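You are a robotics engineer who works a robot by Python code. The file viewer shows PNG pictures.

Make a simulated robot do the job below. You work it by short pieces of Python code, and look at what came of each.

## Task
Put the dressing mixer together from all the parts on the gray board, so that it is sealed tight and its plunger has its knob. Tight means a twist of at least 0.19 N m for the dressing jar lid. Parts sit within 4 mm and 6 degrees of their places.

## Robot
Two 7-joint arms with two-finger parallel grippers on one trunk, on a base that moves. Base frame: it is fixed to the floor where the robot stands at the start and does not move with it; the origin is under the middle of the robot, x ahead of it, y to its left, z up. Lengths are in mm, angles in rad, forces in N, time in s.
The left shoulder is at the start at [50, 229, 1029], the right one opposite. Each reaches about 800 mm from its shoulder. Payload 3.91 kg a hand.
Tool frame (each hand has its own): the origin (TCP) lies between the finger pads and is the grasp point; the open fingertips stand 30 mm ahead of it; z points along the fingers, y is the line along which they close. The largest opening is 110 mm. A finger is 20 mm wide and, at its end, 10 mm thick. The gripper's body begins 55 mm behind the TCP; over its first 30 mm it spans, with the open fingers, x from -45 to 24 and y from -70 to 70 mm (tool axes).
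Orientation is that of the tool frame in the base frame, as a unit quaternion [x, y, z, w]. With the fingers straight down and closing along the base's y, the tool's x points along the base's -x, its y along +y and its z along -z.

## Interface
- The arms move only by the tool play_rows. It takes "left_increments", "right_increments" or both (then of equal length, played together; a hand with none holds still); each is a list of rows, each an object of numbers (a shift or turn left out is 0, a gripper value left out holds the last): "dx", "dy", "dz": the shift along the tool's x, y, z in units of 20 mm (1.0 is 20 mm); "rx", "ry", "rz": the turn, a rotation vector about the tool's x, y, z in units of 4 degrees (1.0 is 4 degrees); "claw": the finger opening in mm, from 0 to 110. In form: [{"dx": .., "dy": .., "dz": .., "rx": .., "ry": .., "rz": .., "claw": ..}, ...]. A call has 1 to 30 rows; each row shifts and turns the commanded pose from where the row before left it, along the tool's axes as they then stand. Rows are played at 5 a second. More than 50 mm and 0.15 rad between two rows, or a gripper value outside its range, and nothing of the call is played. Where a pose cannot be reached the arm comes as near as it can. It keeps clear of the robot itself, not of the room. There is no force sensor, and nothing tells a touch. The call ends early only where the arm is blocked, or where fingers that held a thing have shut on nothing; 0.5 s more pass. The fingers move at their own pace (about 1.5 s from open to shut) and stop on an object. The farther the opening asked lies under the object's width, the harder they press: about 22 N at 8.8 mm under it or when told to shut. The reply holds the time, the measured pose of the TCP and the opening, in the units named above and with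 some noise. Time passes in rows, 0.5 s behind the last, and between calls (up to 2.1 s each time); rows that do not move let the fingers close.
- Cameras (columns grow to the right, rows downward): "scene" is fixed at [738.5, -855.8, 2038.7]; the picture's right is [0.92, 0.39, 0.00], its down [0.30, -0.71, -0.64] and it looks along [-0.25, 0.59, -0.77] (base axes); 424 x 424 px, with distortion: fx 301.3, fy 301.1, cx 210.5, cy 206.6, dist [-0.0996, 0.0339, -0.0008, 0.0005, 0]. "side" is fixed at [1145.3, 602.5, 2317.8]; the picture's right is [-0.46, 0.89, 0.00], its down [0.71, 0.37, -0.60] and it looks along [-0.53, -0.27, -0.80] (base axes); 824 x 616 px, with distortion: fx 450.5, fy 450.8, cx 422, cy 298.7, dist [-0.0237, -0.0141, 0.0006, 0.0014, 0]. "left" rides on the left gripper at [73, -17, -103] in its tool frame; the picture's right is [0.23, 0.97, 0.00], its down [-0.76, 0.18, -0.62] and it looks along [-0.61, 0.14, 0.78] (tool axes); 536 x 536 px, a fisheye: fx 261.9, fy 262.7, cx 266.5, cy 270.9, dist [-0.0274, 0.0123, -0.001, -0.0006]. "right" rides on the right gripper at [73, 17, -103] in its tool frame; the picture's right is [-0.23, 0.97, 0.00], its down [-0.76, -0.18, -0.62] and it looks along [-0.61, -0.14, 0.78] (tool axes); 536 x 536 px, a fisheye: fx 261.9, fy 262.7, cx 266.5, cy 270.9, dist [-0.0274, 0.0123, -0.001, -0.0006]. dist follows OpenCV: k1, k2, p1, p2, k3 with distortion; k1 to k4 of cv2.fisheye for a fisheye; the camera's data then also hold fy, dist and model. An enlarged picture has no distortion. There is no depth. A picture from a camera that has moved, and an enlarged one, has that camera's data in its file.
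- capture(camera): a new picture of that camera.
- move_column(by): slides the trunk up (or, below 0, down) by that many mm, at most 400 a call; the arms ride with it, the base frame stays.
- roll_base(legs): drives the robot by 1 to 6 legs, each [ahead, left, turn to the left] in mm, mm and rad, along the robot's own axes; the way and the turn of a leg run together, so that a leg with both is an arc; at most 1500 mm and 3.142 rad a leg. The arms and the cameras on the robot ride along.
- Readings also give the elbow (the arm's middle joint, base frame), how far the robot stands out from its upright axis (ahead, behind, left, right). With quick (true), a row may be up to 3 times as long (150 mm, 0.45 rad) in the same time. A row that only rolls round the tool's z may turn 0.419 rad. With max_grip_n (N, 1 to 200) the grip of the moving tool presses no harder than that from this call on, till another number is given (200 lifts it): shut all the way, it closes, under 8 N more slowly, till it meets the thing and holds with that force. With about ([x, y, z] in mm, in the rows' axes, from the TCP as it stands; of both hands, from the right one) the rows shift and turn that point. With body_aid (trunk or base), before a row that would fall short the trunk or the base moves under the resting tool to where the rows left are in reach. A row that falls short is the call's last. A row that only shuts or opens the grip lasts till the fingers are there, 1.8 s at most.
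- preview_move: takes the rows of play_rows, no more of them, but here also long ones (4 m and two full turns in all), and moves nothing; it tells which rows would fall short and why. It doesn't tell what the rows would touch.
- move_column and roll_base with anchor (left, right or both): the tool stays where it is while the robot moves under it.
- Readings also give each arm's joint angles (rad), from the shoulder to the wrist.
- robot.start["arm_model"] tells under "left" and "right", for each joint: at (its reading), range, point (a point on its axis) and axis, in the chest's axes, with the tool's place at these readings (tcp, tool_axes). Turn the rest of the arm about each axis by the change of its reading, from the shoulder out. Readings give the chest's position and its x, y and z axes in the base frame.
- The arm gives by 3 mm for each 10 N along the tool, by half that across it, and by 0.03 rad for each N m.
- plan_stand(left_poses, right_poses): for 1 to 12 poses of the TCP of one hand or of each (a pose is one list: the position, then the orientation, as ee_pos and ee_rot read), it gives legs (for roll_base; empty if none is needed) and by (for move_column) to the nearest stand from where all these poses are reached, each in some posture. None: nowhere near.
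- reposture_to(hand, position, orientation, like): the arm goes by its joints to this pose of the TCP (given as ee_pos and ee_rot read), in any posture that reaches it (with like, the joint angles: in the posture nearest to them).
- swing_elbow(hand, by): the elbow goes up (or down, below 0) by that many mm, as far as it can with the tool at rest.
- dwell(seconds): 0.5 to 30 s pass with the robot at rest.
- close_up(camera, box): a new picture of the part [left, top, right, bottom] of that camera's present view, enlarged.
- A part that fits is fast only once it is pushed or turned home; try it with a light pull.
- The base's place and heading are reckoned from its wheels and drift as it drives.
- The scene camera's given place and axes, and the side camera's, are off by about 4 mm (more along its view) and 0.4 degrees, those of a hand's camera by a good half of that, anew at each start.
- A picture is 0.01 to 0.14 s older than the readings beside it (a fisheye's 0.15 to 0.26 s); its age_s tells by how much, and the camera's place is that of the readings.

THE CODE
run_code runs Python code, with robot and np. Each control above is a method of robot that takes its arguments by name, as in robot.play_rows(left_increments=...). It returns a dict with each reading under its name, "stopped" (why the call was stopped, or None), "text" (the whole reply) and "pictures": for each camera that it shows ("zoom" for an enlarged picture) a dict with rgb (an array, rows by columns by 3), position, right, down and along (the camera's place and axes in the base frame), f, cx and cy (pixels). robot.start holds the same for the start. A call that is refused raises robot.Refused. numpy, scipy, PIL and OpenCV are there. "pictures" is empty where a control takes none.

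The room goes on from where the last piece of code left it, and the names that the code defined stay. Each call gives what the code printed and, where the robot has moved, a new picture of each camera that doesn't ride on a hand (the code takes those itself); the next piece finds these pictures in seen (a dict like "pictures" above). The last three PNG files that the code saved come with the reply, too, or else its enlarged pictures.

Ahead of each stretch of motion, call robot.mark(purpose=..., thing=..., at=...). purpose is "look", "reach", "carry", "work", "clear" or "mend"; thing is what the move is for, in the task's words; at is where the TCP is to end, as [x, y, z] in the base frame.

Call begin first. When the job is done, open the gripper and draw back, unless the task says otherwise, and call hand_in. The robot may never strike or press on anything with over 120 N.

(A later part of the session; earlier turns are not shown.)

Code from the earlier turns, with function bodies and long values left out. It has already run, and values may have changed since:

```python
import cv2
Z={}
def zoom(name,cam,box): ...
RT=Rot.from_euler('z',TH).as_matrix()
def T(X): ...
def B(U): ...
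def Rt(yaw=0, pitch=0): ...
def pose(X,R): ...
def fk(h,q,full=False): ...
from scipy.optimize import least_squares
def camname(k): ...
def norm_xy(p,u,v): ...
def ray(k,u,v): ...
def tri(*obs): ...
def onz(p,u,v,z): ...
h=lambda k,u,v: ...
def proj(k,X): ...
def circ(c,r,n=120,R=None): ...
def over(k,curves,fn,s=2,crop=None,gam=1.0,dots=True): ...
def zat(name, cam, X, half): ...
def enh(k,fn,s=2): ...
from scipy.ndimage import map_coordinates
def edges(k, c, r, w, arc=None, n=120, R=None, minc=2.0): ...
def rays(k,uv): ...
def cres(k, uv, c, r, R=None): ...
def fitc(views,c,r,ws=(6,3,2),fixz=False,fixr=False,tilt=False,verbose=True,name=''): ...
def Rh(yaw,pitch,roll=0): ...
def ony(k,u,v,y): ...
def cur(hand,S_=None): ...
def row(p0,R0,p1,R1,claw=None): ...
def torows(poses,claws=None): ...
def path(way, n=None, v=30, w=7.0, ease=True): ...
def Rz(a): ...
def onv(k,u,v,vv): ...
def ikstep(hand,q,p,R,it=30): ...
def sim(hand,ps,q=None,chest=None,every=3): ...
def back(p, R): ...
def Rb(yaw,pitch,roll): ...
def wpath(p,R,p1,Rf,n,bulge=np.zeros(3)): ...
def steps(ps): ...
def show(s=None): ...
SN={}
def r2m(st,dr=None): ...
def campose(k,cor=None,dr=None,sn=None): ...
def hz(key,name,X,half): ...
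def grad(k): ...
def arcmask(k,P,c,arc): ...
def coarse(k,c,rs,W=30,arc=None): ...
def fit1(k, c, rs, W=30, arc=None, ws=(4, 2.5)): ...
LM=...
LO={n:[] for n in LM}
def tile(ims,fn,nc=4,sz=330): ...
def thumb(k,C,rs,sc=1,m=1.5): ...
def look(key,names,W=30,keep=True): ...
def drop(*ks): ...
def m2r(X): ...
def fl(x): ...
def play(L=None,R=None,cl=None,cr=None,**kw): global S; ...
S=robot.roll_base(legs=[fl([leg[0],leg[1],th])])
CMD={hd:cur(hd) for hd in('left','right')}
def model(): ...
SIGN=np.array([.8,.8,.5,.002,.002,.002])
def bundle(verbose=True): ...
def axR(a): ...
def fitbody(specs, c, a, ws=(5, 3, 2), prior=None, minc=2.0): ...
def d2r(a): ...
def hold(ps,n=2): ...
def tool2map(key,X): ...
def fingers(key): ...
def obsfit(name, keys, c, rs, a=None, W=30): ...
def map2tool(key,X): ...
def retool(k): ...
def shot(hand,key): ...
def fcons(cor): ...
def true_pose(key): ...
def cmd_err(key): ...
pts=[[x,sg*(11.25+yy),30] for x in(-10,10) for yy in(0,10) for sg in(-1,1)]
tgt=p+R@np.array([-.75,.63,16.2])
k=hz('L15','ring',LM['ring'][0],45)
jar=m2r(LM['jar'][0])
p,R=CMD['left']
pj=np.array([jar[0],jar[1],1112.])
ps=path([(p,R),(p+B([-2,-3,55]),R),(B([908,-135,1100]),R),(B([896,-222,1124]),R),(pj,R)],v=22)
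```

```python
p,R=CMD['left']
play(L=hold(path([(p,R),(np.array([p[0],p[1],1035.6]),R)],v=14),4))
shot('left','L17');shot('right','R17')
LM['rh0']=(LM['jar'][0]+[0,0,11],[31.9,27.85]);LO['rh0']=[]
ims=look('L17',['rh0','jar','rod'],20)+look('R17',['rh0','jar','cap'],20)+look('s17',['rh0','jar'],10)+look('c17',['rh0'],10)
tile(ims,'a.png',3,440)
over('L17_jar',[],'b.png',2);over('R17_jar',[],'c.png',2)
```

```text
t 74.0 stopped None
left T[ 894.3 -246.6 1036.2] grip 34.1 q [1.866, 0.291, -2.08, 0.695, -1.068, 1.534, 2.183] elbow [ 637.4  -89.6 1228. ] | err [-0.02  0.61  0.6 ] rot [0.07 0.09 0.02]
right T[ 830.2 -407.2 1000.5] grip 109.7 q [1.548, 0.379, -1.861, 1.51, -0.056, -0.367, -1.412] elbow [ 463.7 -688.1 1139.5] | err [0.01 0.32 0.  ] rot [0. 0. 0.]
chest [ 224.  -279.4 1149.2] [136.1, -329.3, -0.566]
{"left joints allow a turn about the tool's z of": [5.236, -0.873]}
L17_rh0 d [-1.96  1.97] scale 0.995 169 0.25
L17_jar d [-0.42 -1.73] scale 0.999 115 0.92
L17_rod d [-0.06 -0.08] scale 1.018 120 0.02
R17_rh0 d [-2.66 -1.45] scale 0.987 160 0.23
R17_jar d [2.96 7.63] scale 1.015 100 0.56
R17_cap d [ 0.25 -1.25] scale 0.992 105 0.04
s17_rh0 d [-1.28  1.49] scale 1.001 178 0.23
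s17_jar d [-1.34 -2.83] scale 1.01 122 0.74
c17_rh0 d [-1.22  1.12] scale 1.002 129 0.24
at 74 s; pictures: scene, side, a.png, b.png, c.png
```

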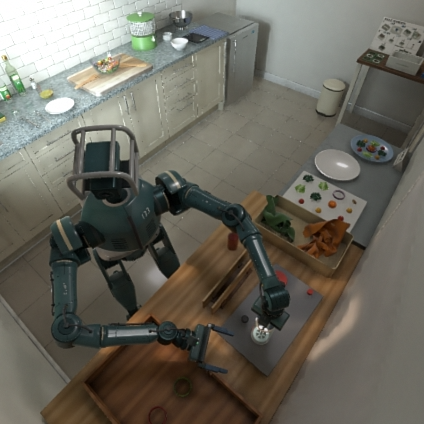

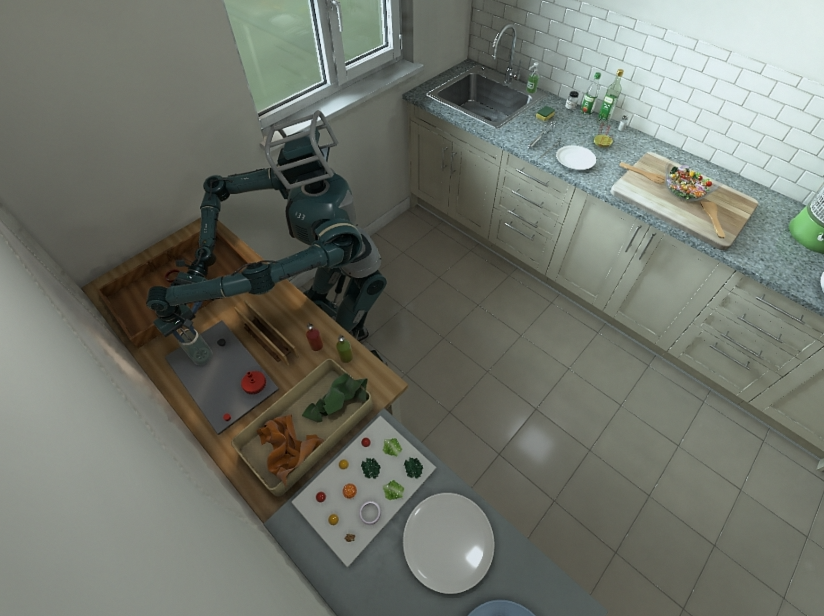

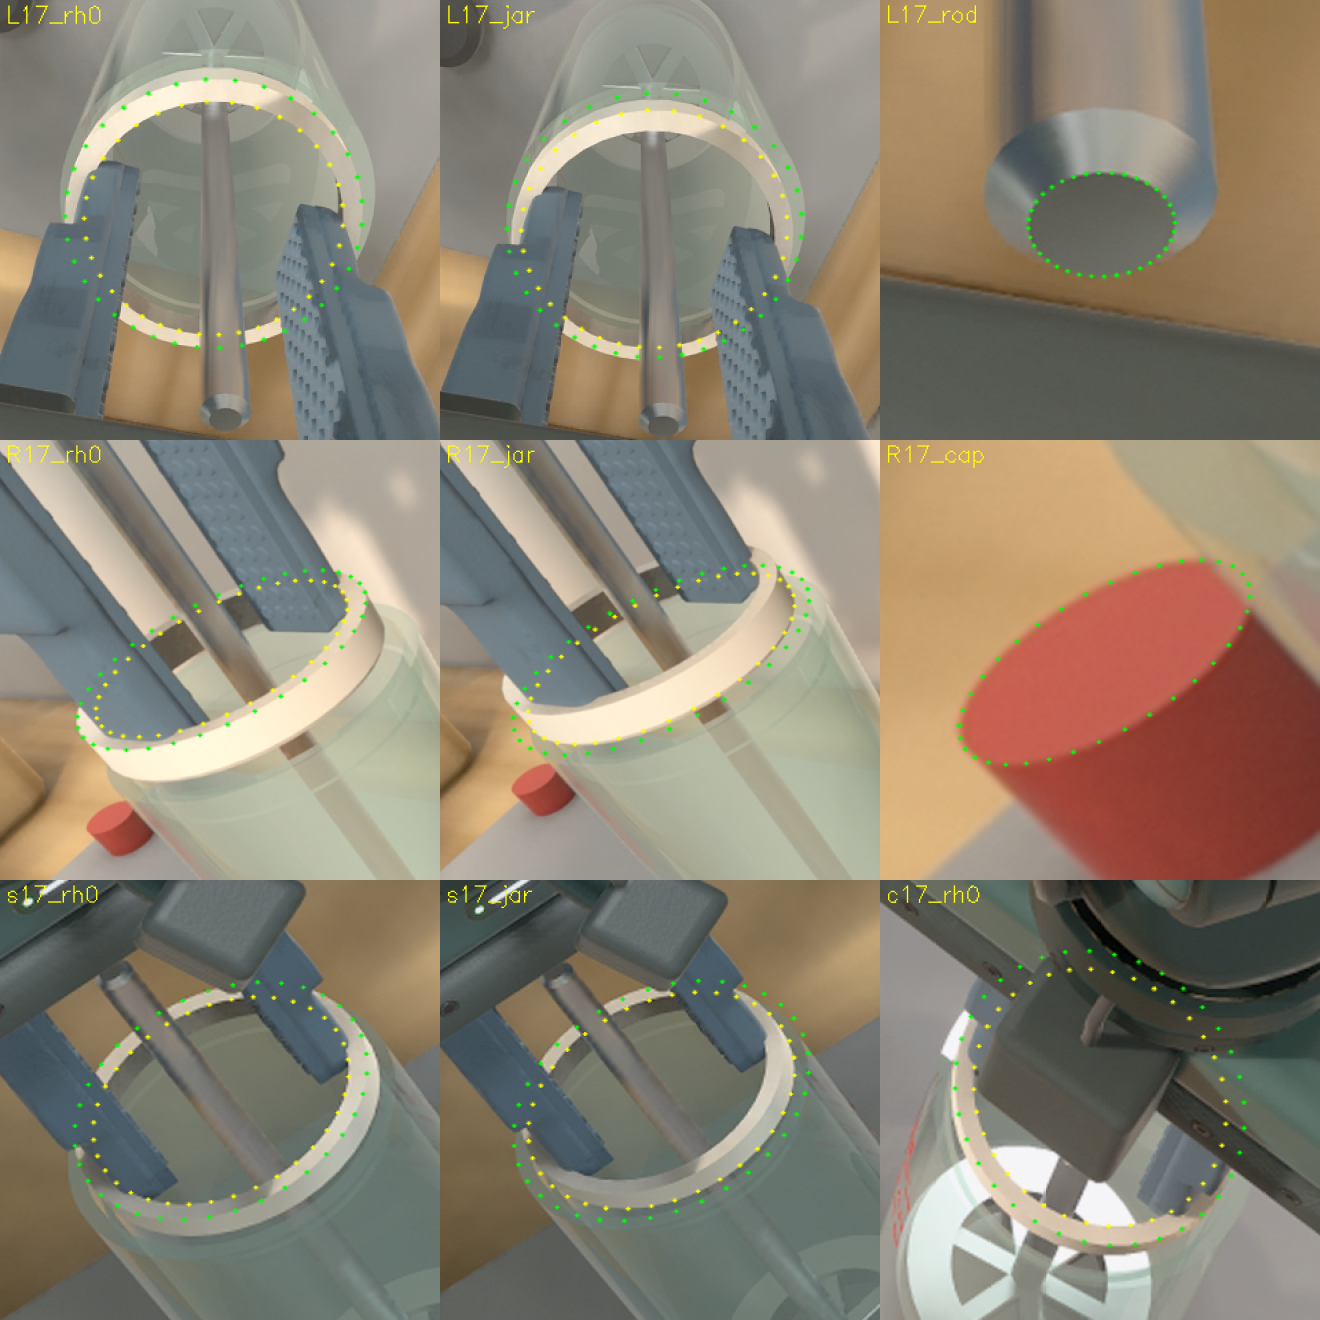

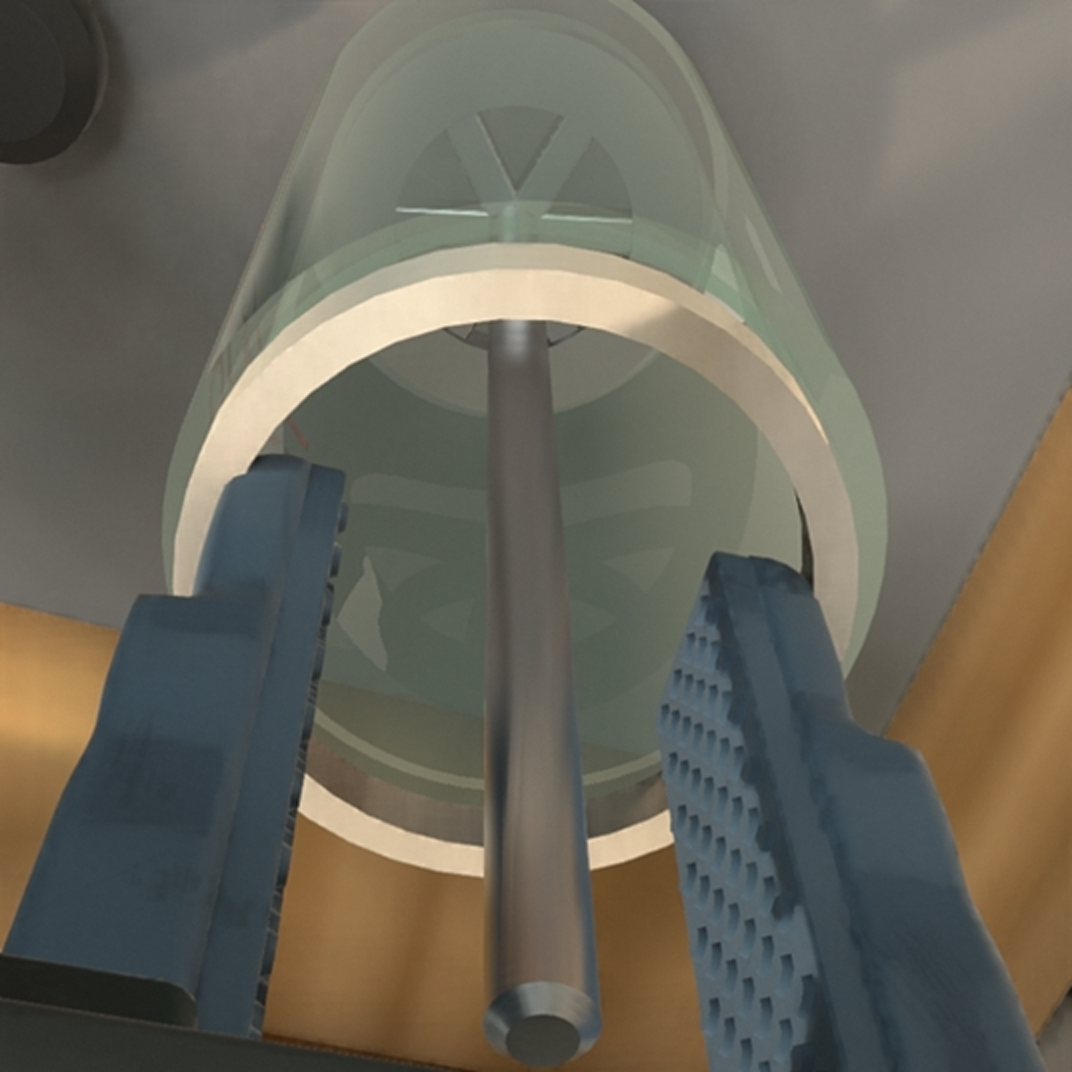

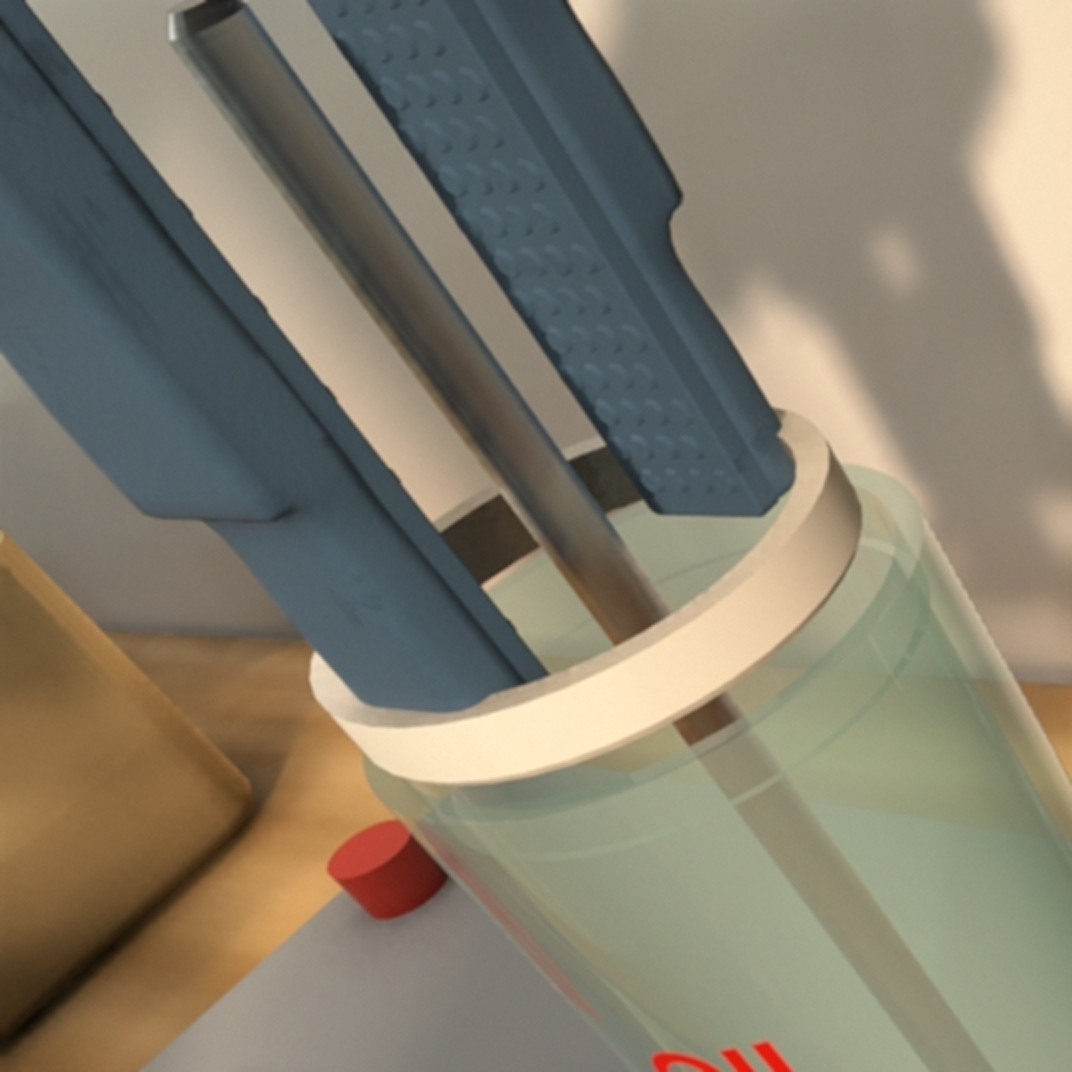

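```python
drop('L17_jar','R17_jar','s17_jar','R17_cap','L17_rod')
def fixmeas(tag,c,rs,W=10,half=None,cams='cs',arcs=None):
    ims=[];ob=[]
    for cc in cams:
        k=cc+tag;zat(k,camname(k),c,half or max(max(rs)+15,40));C,sc,ne,md=fit1(k,c,rs,W,arc=(arcs or {}).get(cc));ob.append((k,*proj(k,C)[0]));ims.append(thumb(k,C,rs,sc))
        print(k,'d',(RT.T@(C-c))[:2].round(2),round(sc,3),ne,round(md,2))
    A=np.zeros((3,3));b_=np.zeros(3)
    for k,u,v in ob: o,d=ray(k,u,v);M=np.eye(3)-np.outer(d,d);A+=M;b_+=M@o
    return (np.linalg.solve(A,b_) if len(ob)>1 else C),ims
JC=tri(*[o for o in LO['jar'] if o[0] in('c14_jar','s14_jar')])[0];print(JC-LM['jar'][0])
X=tri(*[o for o in LO['rh0'] if o[0][0] in 'cs'])[0];print((RT.T@(X-JC)).round(2));LO.pop('rh0')
p,R=CMD['left'];dv=d2r(JC+[0,0,8.6]-X)
play(L=hold([(p,R),(p+dv*.6,R),(p+dv,R)],4))
X,ims=fixmeas('18_r',JC+[0,0,8.6],[31.9,27.85]);print('ring-jar',(RT.T@(X-JC)).round(2));tile(ims,'a.png',2,440)
shot('left','L18');over(hz('L18','j',JC,48),[],'b.png',2)
```

```text
[ 0.048 -0.019  0.072]
[-1.27  1.2  10.6 ]
t 75.3 stopped None
left T[ 894.1 -248.2 1033.1] grip 34.1 q [1.859, 0.284, -2.08, 0.682, -1.068, 1.534, 2.18] elbow [ 637.1  -92.3 1224.9] | err [-1.57  0.16 -0.5 ] rot [0.07 0.09 0.02]
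right T[ 830.3 -407.3 1000.5] grip 109.7 q [1.548, 0.379, -1.861, 1.51, -0.056, -0.367, -1.412] elbow [ 463.7 -688.1 1139.5] | err [0.04 0.22 0.  ] rot [0. 0. 0.]
chest [ 224.  -279.4 1149.2] [136.1, -329.3, -0.566]
{"left joints allow a turn about the tool's z of": [5.236, -0.873]}
c18_r d [-0.2  -0.22] 1.002 140 0.25
s18_r d [-0.27  0.31] 1.0 177 0.25
ring-jar [-0.26 -0.06  8.17]
at 75 s; pictures: scene, side, a.png, b.png
```

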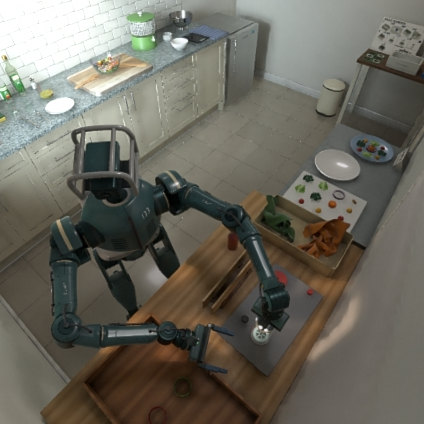

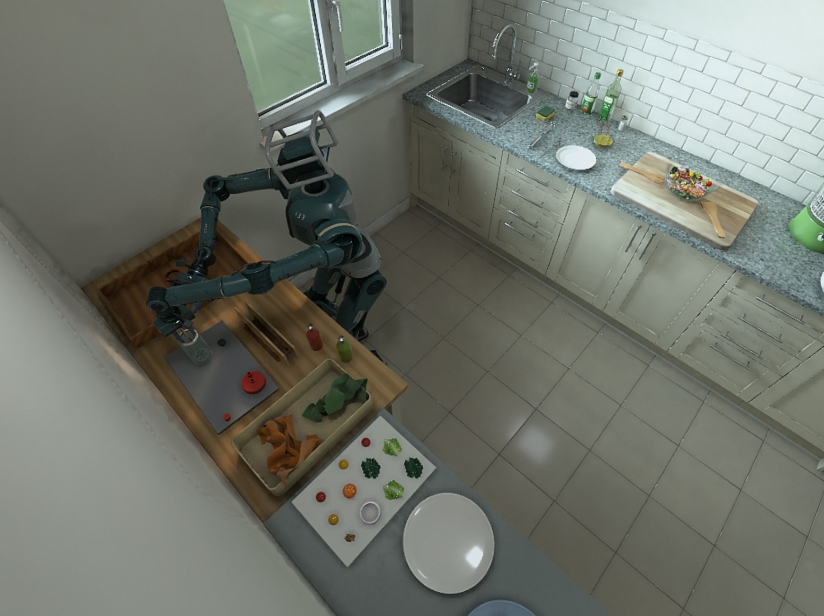

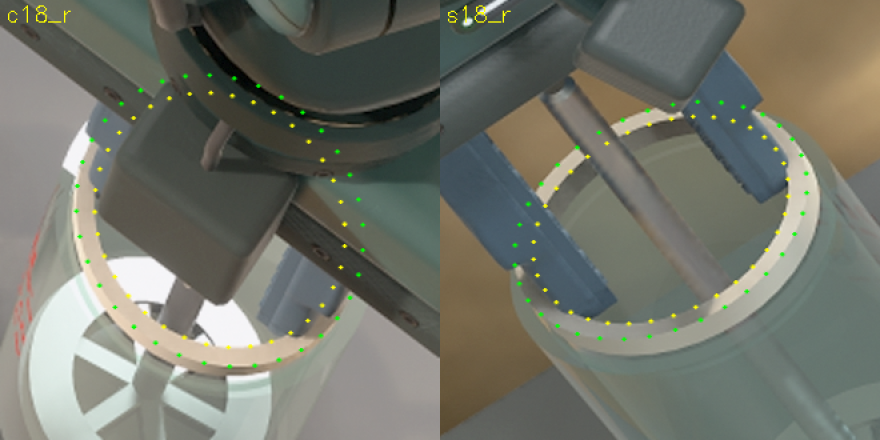

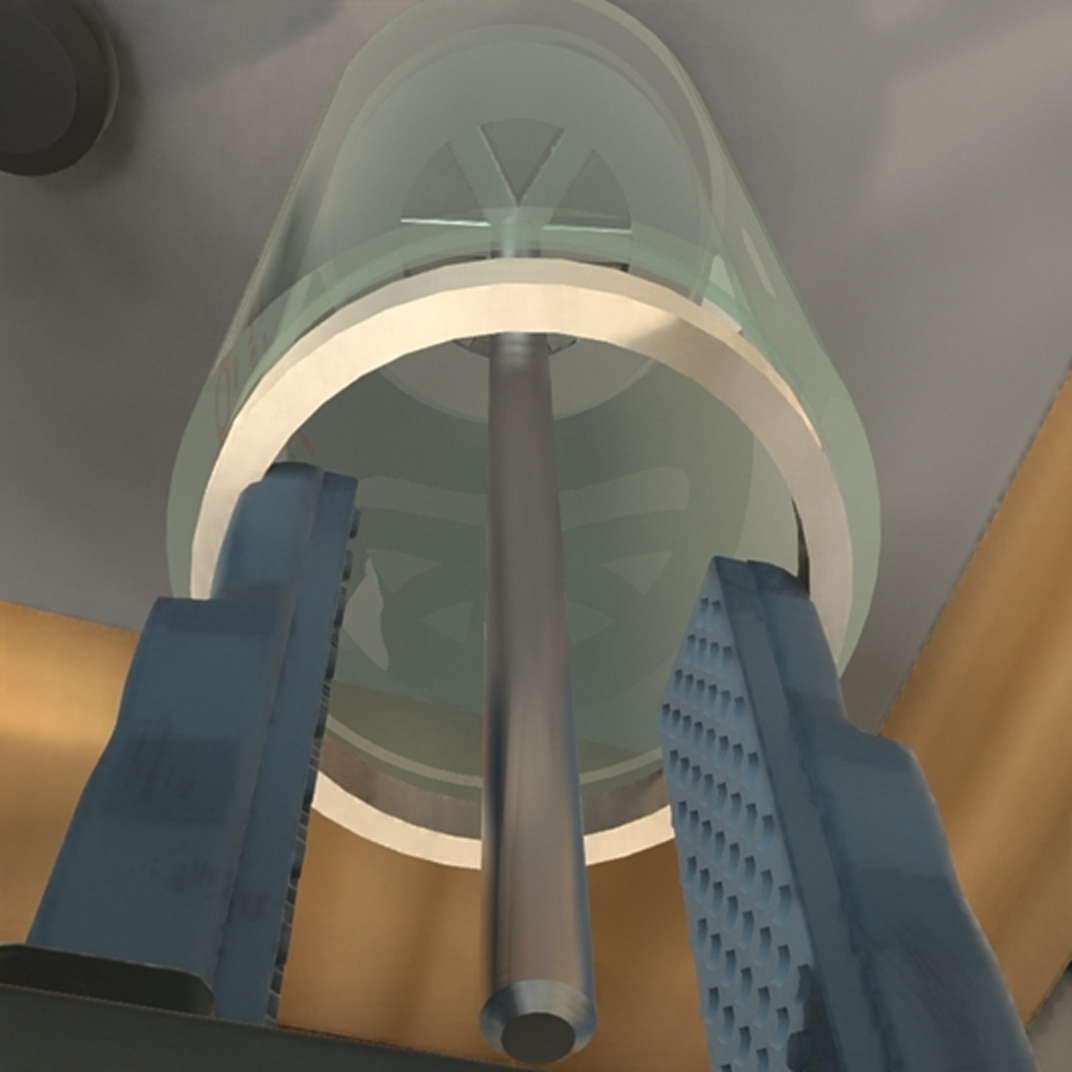

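```python
p,R=CMD['left'];dv=B([.2,.03,0])
play(L=[(p,R)]+[(p+dv-[0,0,z],R) for z in(.6,1.6,3,4.5,6)])
X,ims=fixmeas('19_r',JC+[0,0,2.3],[31.9,27.85]);print('ring-jar',(RT.T@(X-JC)).round(2));tile(ims,'a.png',2,440)
shot('right','R19');over(hz('R19','j',JC,48),[],'b.png',2)
```

```text
t 76.6 stopped None
left T[ 895.7 -248.1 1027.5] grip 34.1 q [1.848, 0.281, -2.08, 0.675, -1.07, 1.527, 2.175] elbow [ 640.1  -91.7 1221.2] | err [-0.15  0.28 -0.1 ] rot [0.07 0.09 0.02]
right T[ 830.3 -407.2 1000.4] grip 109.7 q [1.548, 0.379, -1.861, 1.51, -0.056, -0.367, -1.412] elbow [ 463.7 -688.1 1139.5] | err [ 0.11  0.34 -0.1 ] rot [0. 0. 0.]
chest [ 224.  -279.3 1149.2] [136.1, -329.3, -0.566]
{"left joints allow a turn about the tool's z of": [5.236, -0.873]}
c19_r d [0.94 0.38] 1.002 132 0.28
s19_r d [ 1.03 -0.07] 1.001 178 0.22
ring-jar [1.   0.24 2.67]
at 77 s; pictures: scene, side, a.png, b.png
```

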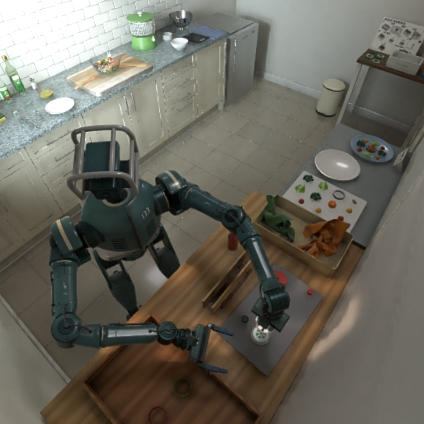

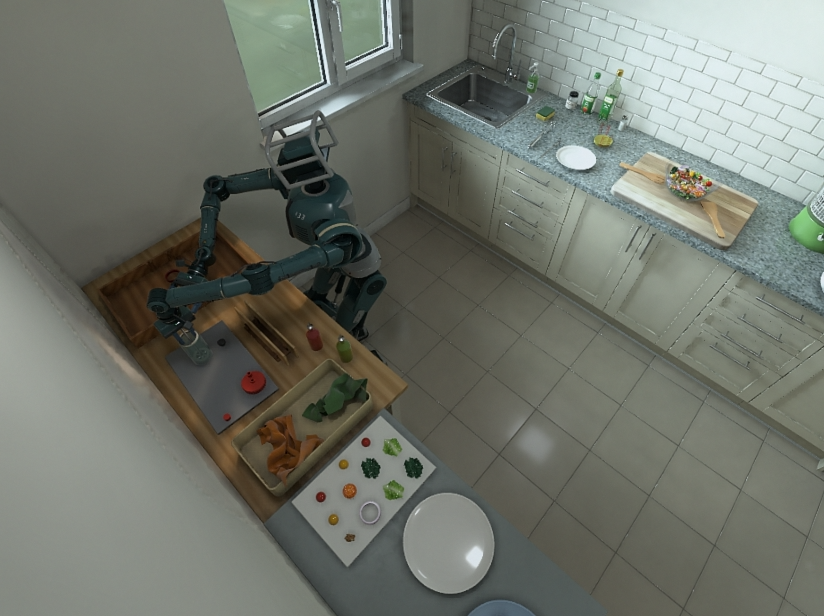

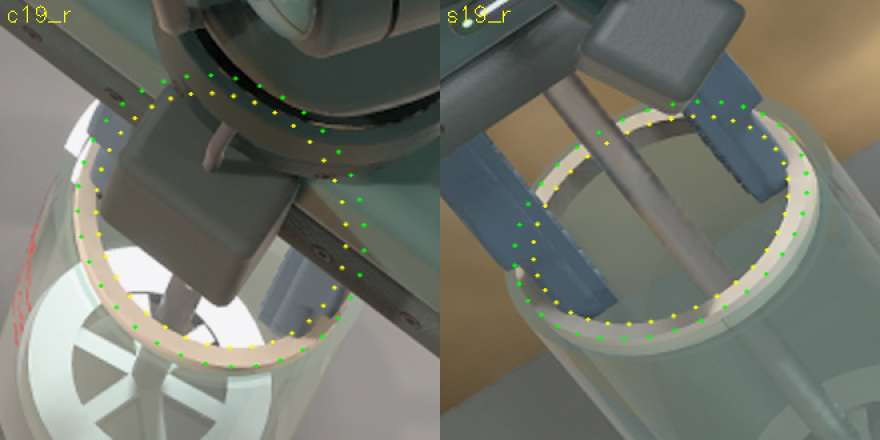

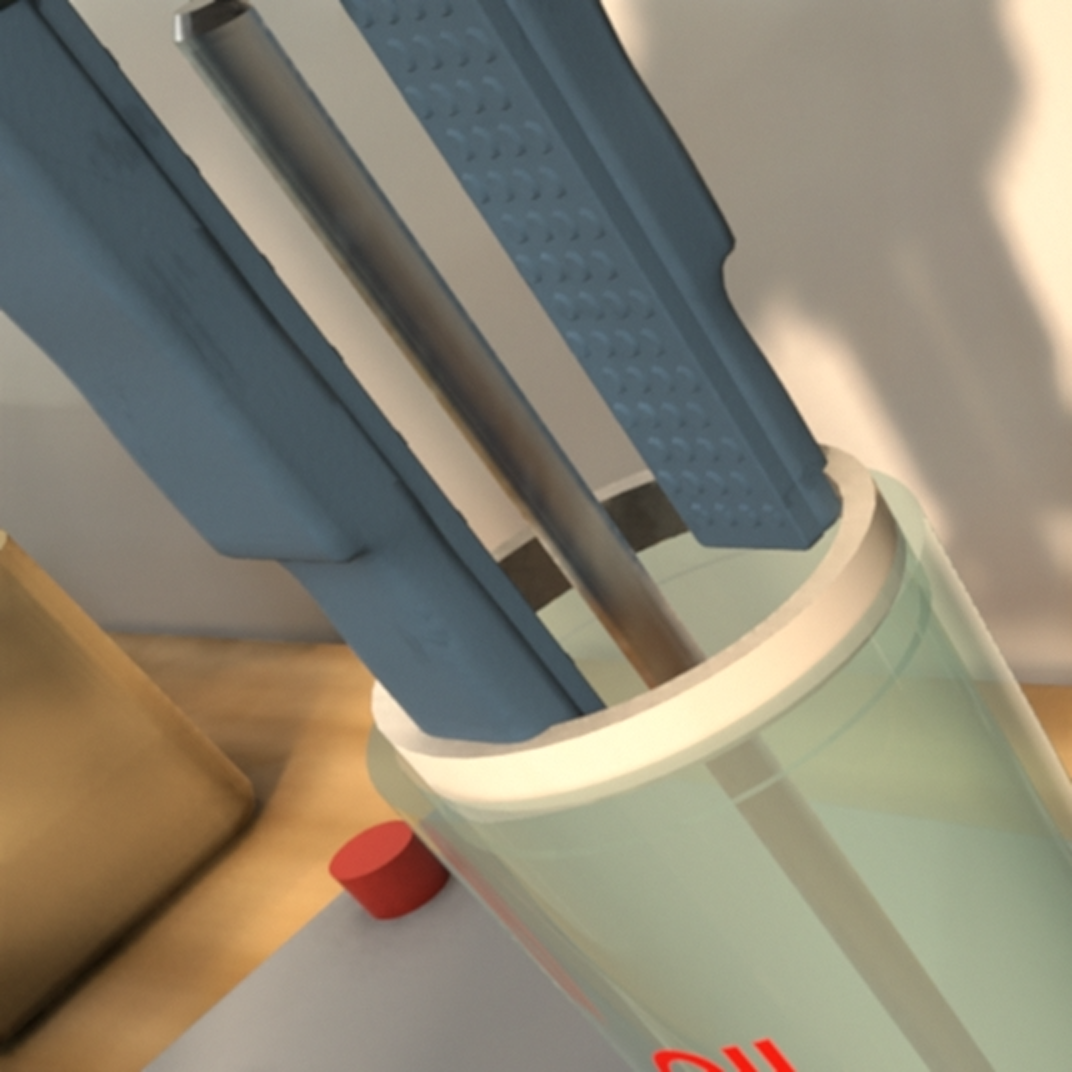

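```python
p,R=CMD['left'];dv=B([-.7,-.2,0])
robot.mark(purpose='work',thing='seal ring',at=fl(p+dv-[0,0,6]))
play(L=[(p,R)]+[(p+dv-[0,0,z],R) for z in(1.2,3,4.6,6)])
X,ims=fixmeas('20_r',JC+[0,0,-2],[31.9,27.85]);print('ring-jar',(RT.T@(X-JC)).round(2));tile(ims,'a.png',2,440)
shot('right','R20');over(hz('R20','j',JC,48),[],'b.png',2)
shot('left','L20');over(hz('L20','j',JC,48),[],'c.png',2)
```

```text
t 77.5 stopped None
left T[ 894.4 -248.7 1025.9] grip 34.1 q [1.847, 0.288, -2.082, 0.689, -1.075, 1.515, 2.183] elbow [ 639.9  -93.7 1223.8] | err [-0.75 -0.09  4.3 ] rot [ 0.11 -0.23  0.11]
right T[ 830.1 -407.2 1000.8] grip 109.7 q [1.548, 0.379, -1.861, 1.51, -0.056, -0.367, -1.412] elbow [ 463.7 -688.1 1139.5] | err [-0.11  0.38  0.3 ] rot [-0.02 -0.01 -0.16]
chest [ 223.7 -279.2 1149.3] [136.1, -329.2, -0.566]
{"left joints allow a turn about the tool's z of": [5.236, -0.873]}
c20_r d [0.63 0.81] 1.002 126 0.25
s20_r d [ 0.62 -1.56] 1.003 178 0.24
ring-jar [ 0.71  0.11 -0.07]
at 78 s; pictures: scene, side, a.png, b.png, c.png
```

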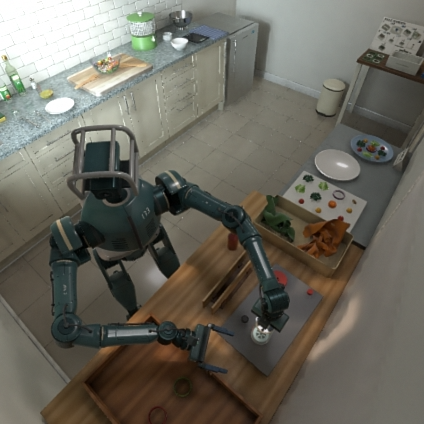

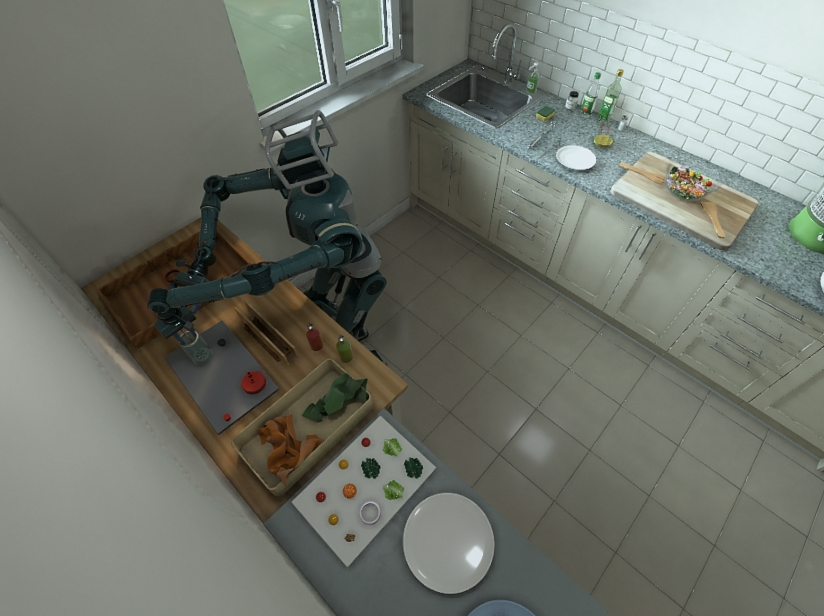

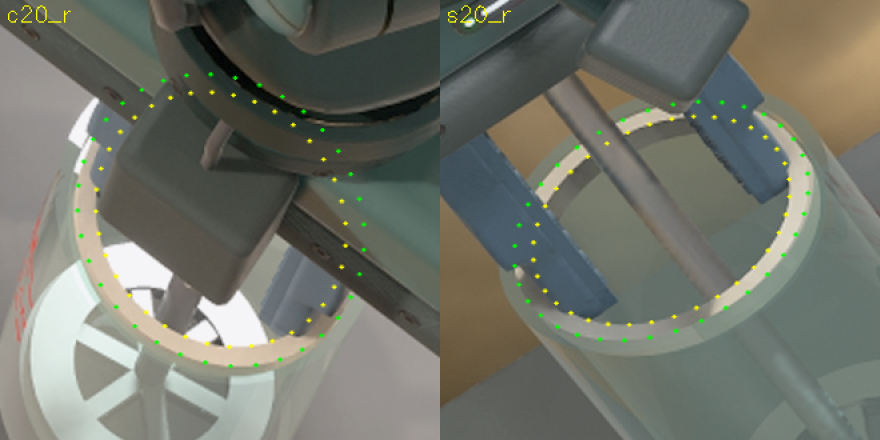

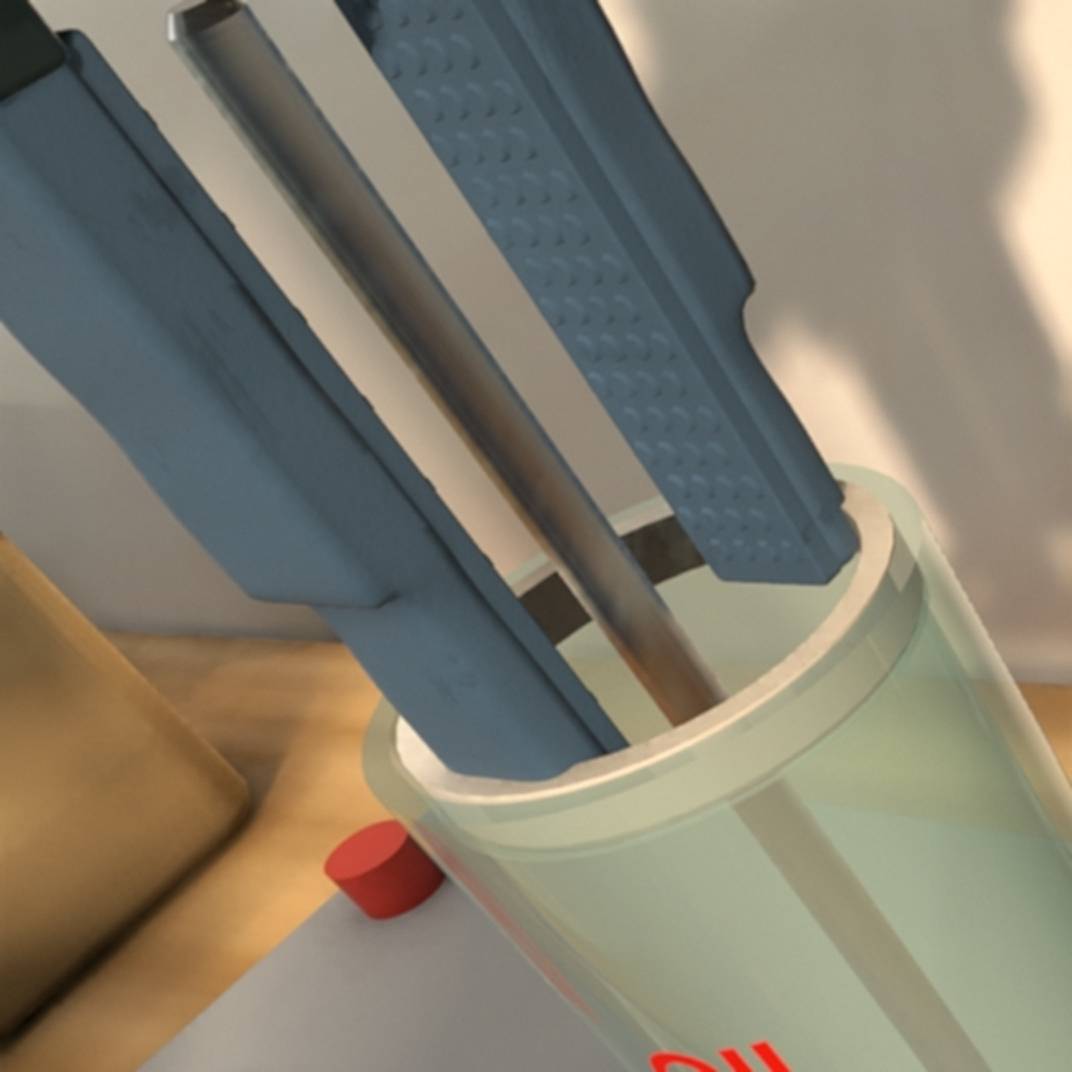

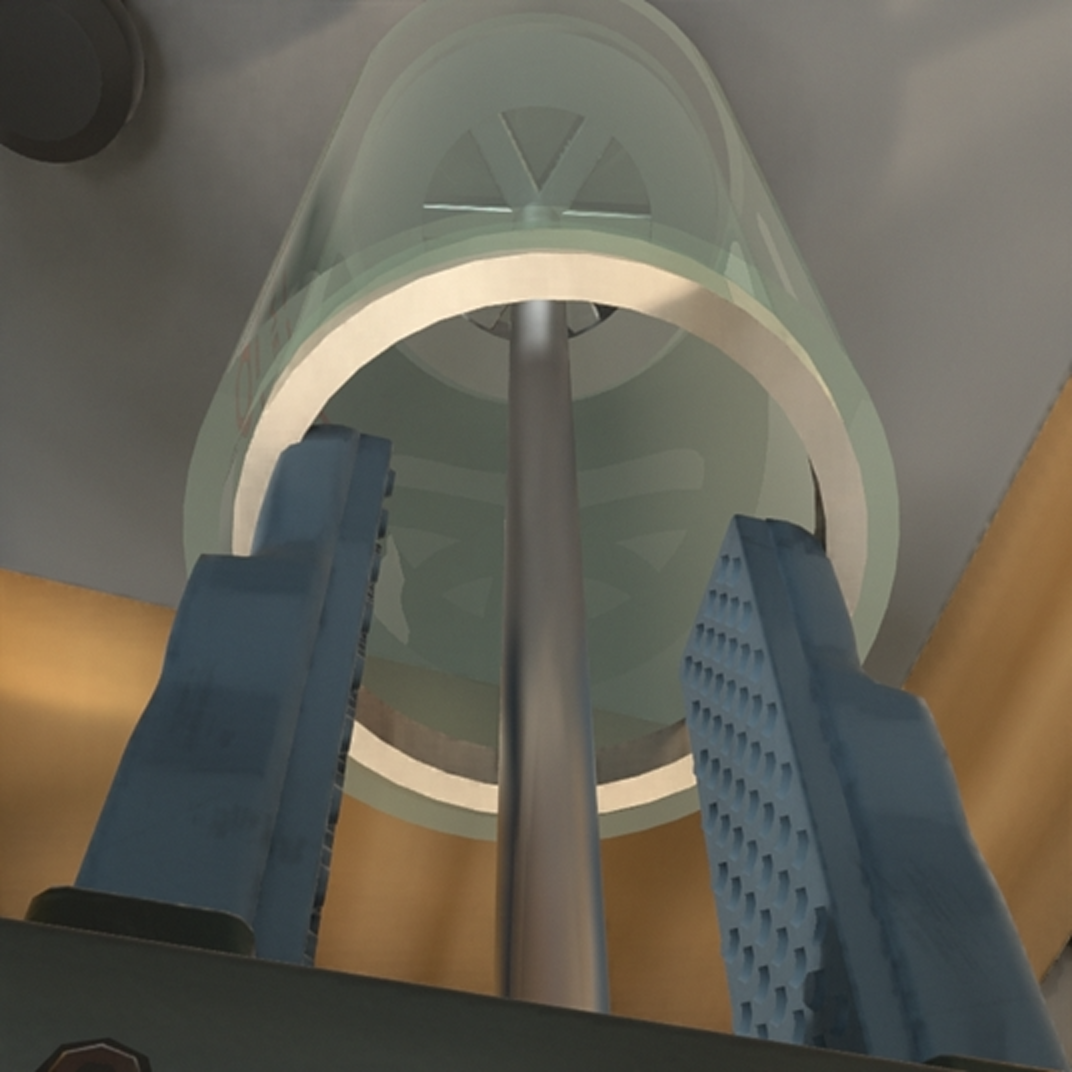

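```python
S=robot.dwell(seconds=0.5);show()
X,ims=fixmeas('21_r',JC+[0,0,-1],[31.9,27.85]);print('ring-jar',(RT.T@(X-JC)).round(2));tile(ims,'a.png',2,440)
shot('right','R21');over(hz('R21','j',JC+B([-20,-22,-4]),20),[],'b.png',2);enh('R21_j','c.png',2)
```

```text
t 78.0 stopped None
left T[ 894.4 -248.7 1025.9] grip 34.1 q [1.847, 0.288, -2.082, 0.689, -1.075, 1.515, 2.183] elbow [ 639.9  -93.7 1223.8] | err [-0.75 -0.09  4.3 ] rot [ 0.11 -0.23  0.11]
right T[ 830.  -407.2 1000.6] grip 109.7 q [1.548, 0.379, -1.861, 1.51, -0.056, -0.367, -1.412] elbow [ 463.7 -688.1 1139.5] | err [-0.21  0.36  0.1 ] rot [-0.08  0.14 -0.16]
chest [ 223.6 -279.3 1149.2] [136.1, -329.3, -0.566]
c21_r d [0.65 0.51] 1.004 122 0.23
s21_r d [ 0.65 -0.7 ] 1.002 177 0.24
ring-jar [ 0.7   0.15 -0.01]
at 78 s; pictures: scene, side, a.png, b.png, c.png
```

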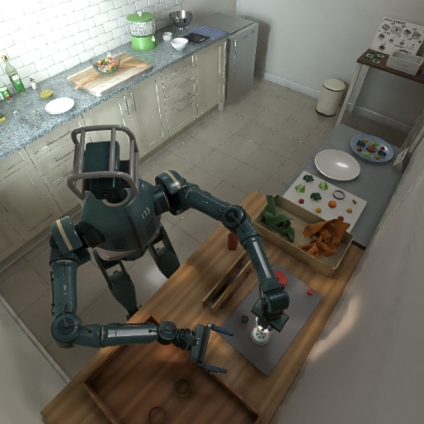

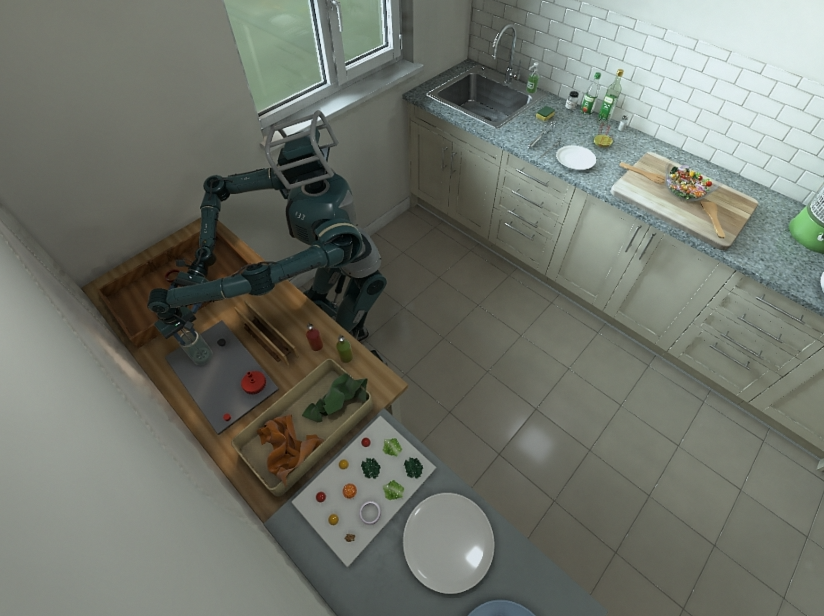

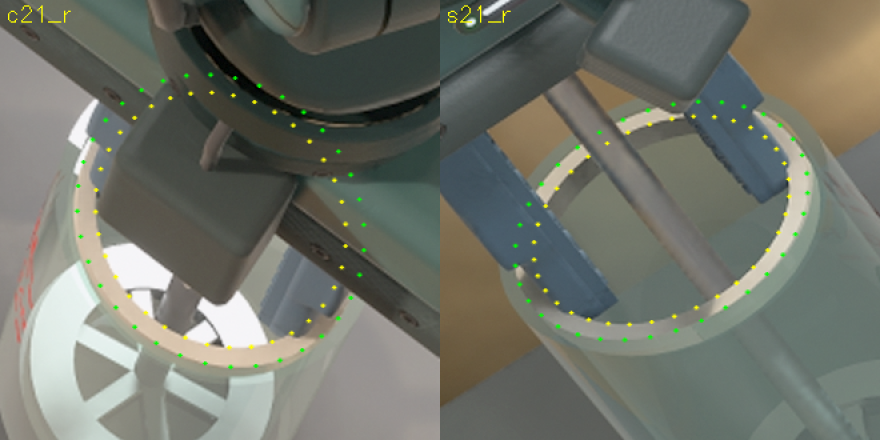

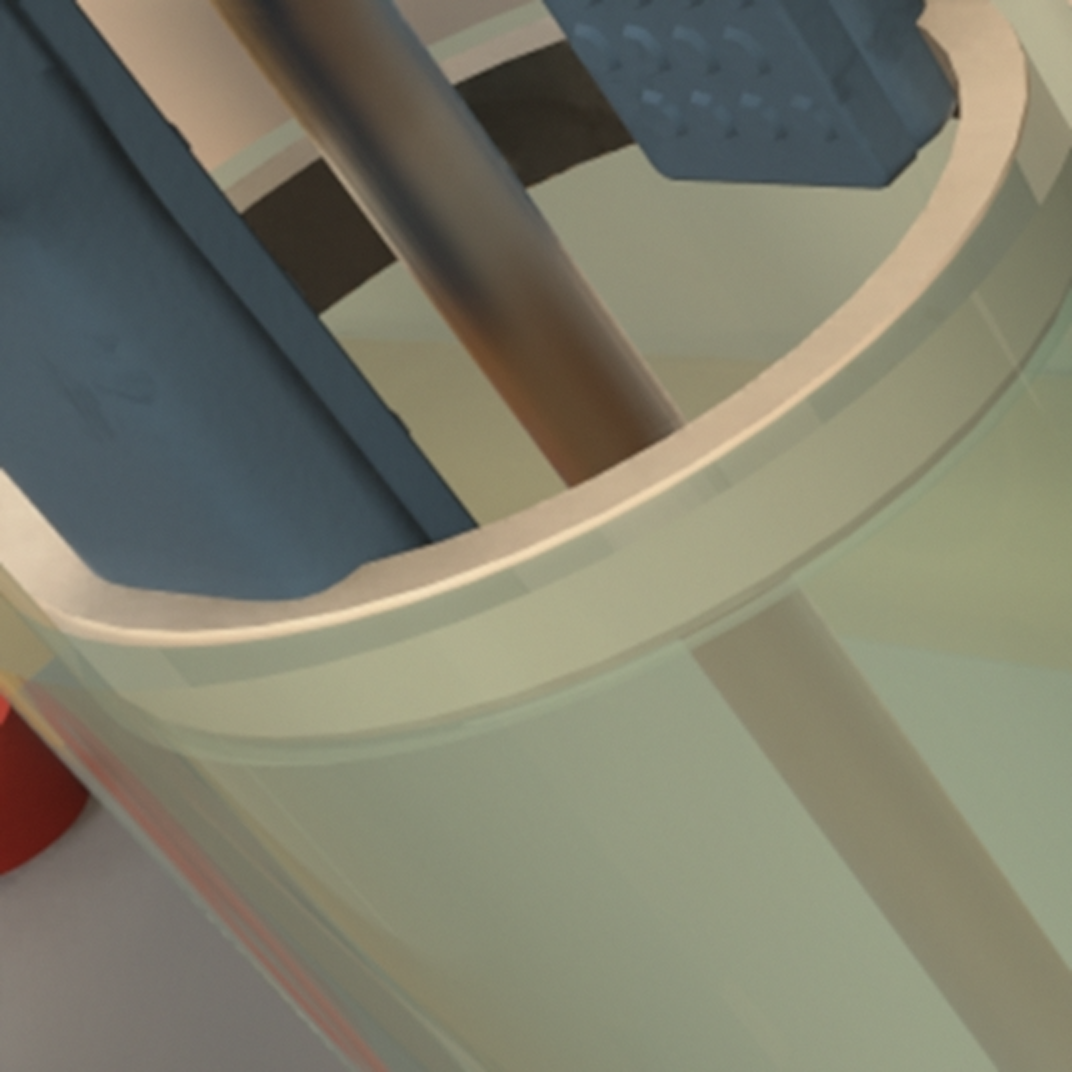

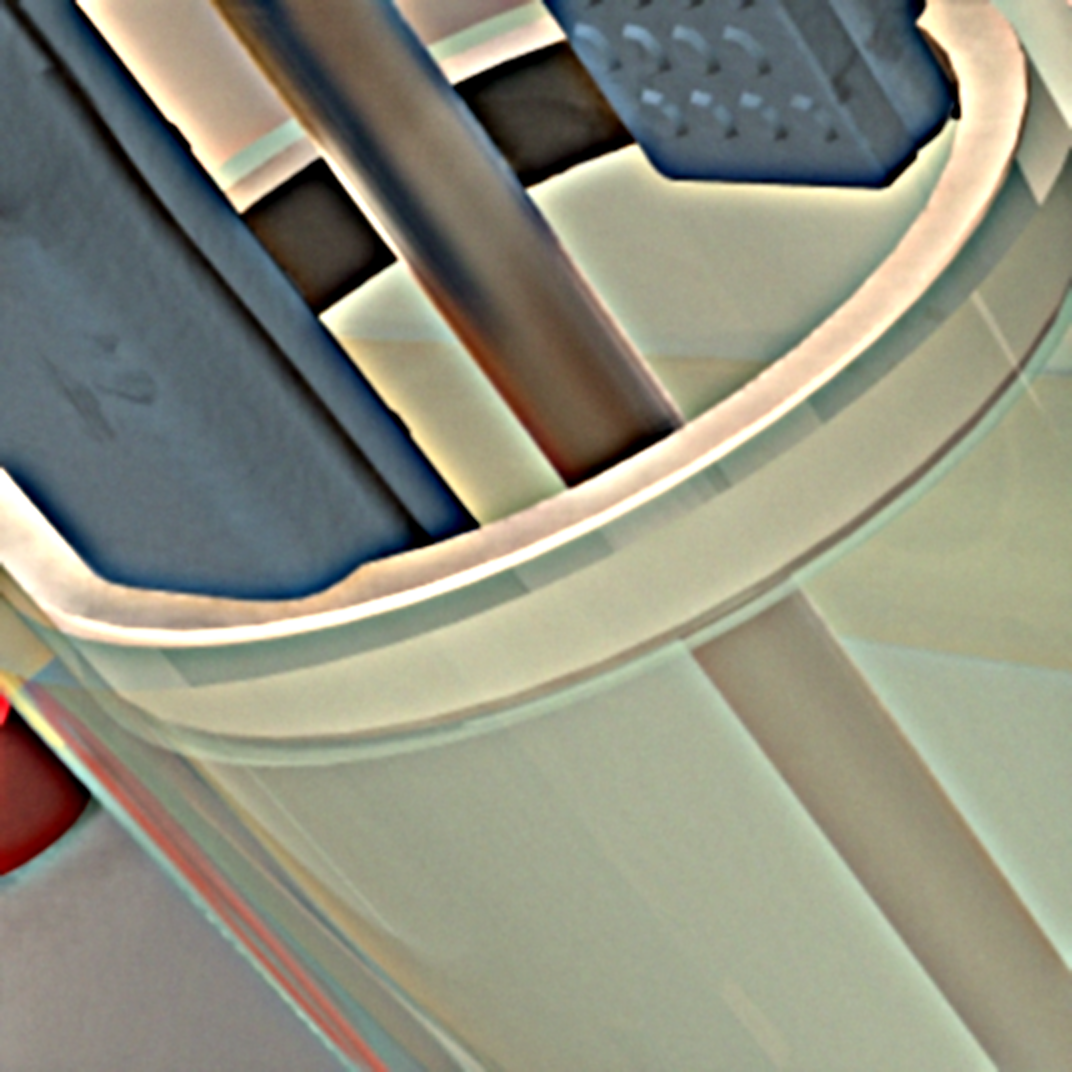

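```python
def pin(key,obs):
    # shift a hand picture's pose so that known points fall on their pixels; obs: (picture,u,v,X)
    def f(n):
        r=list(n/SIGN)
        for k,u,v,X in obs:
            o,M=campose(k,None,None,{key:n});d=np.append(norm_xy(Z[k],u,v),1);e=M.T@(X-o);r+=list((e-np.linalg.norm(e)*d/np.linalg.norm(d))/.1)
        return r
    SN[key]['n']=least_squares(f,SN[key]['n'],x_scale='jac').x
k=hz('R21','r',X,45);C,sc,ne,md=fit1(k,X,[31.9,27.85],15);print(RT.T@(C-X),sc,ne,md)
kc=hz('R21','cap',LM['cap'][0],22);Cc=fit1(kc,*LM['cap'],25)[0]
pin('R21',[(k,*proj(k,C)[0],X),(kc,*proj(kc,Cc)[0],LM['cap'][0])])
o,_=campose('R21_j');a0=np.arctan2(o[1]-X[1],o[0]-X[0])
im=cv2.GaussianBlur(Z['R21_j']['rgb'].astype(np.float32),(0,0),.6)
for da in(-25,-12,15,28):
    zs=np.arange(2,-11,.25-.5);pr=[]
    for z in zs:
        aa=a0+np.radians(da+np.linspace(-3,3,15));uv=proj('R21_j',X+np.stack([31.9*np.cos(aa),31.9*np.sin(aa),0*aa+z],-1))
        pr.append([map_coordinates(im[...,c],[uv[:,1],uv[:,0]],order=1).mean() for c in range(3)])
    pr=np.array(pr);g=np.linalg.norm(pr[2:]-pr[:-2],axis=1);print(da,[(float(zs[i+1]),int(np.sign((pr[i+2]-pr[i]).sum())*g[i])) for i in range(1,len(g)-1) if g[i]>g[i-1] and g[i]>=g[i+1] and g[i]>3])
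over('R21_j',[circ(X,31.9,200),circ(X-[0,0,7],31.9,200),circ(X-[0,0,8],32.4,200),circ(X,35.9,200)],'a.png',2)
kr=hz('R21','rod',X+[0,0,66],22);over(kr,[circ(JC+[0,0,66],2.5,12),circ(JC+[0,0,64.5],4,12)],'b.png',1.5)
```

```text
[-1.343 -1.629  0.   ] 1.0074641521509138 167 0.6703614328043257
-25 [(1.0, 9), (0.25, 96), (-0.5, -101), (-2.25, 31), (-6.75, -26), (-7.75, 10), (-8.5, -11)]
-12 [(0.25, 63), (-0.5, -93), (-2.0, 18), (-7.0, -27), (-7.5, 15), (-8.25, -10)]
15 [(-0.5, -90), (-2.25, 12), (-7.0, -34), (-7.75, 33), (-8.25, -5)]
28 [(-0.5, -91), (-2.25, 16), (-7.0, -30), (-7.75, 33), (-8.5, 4)]
at 78 s; pictures: a.png, b.png
```

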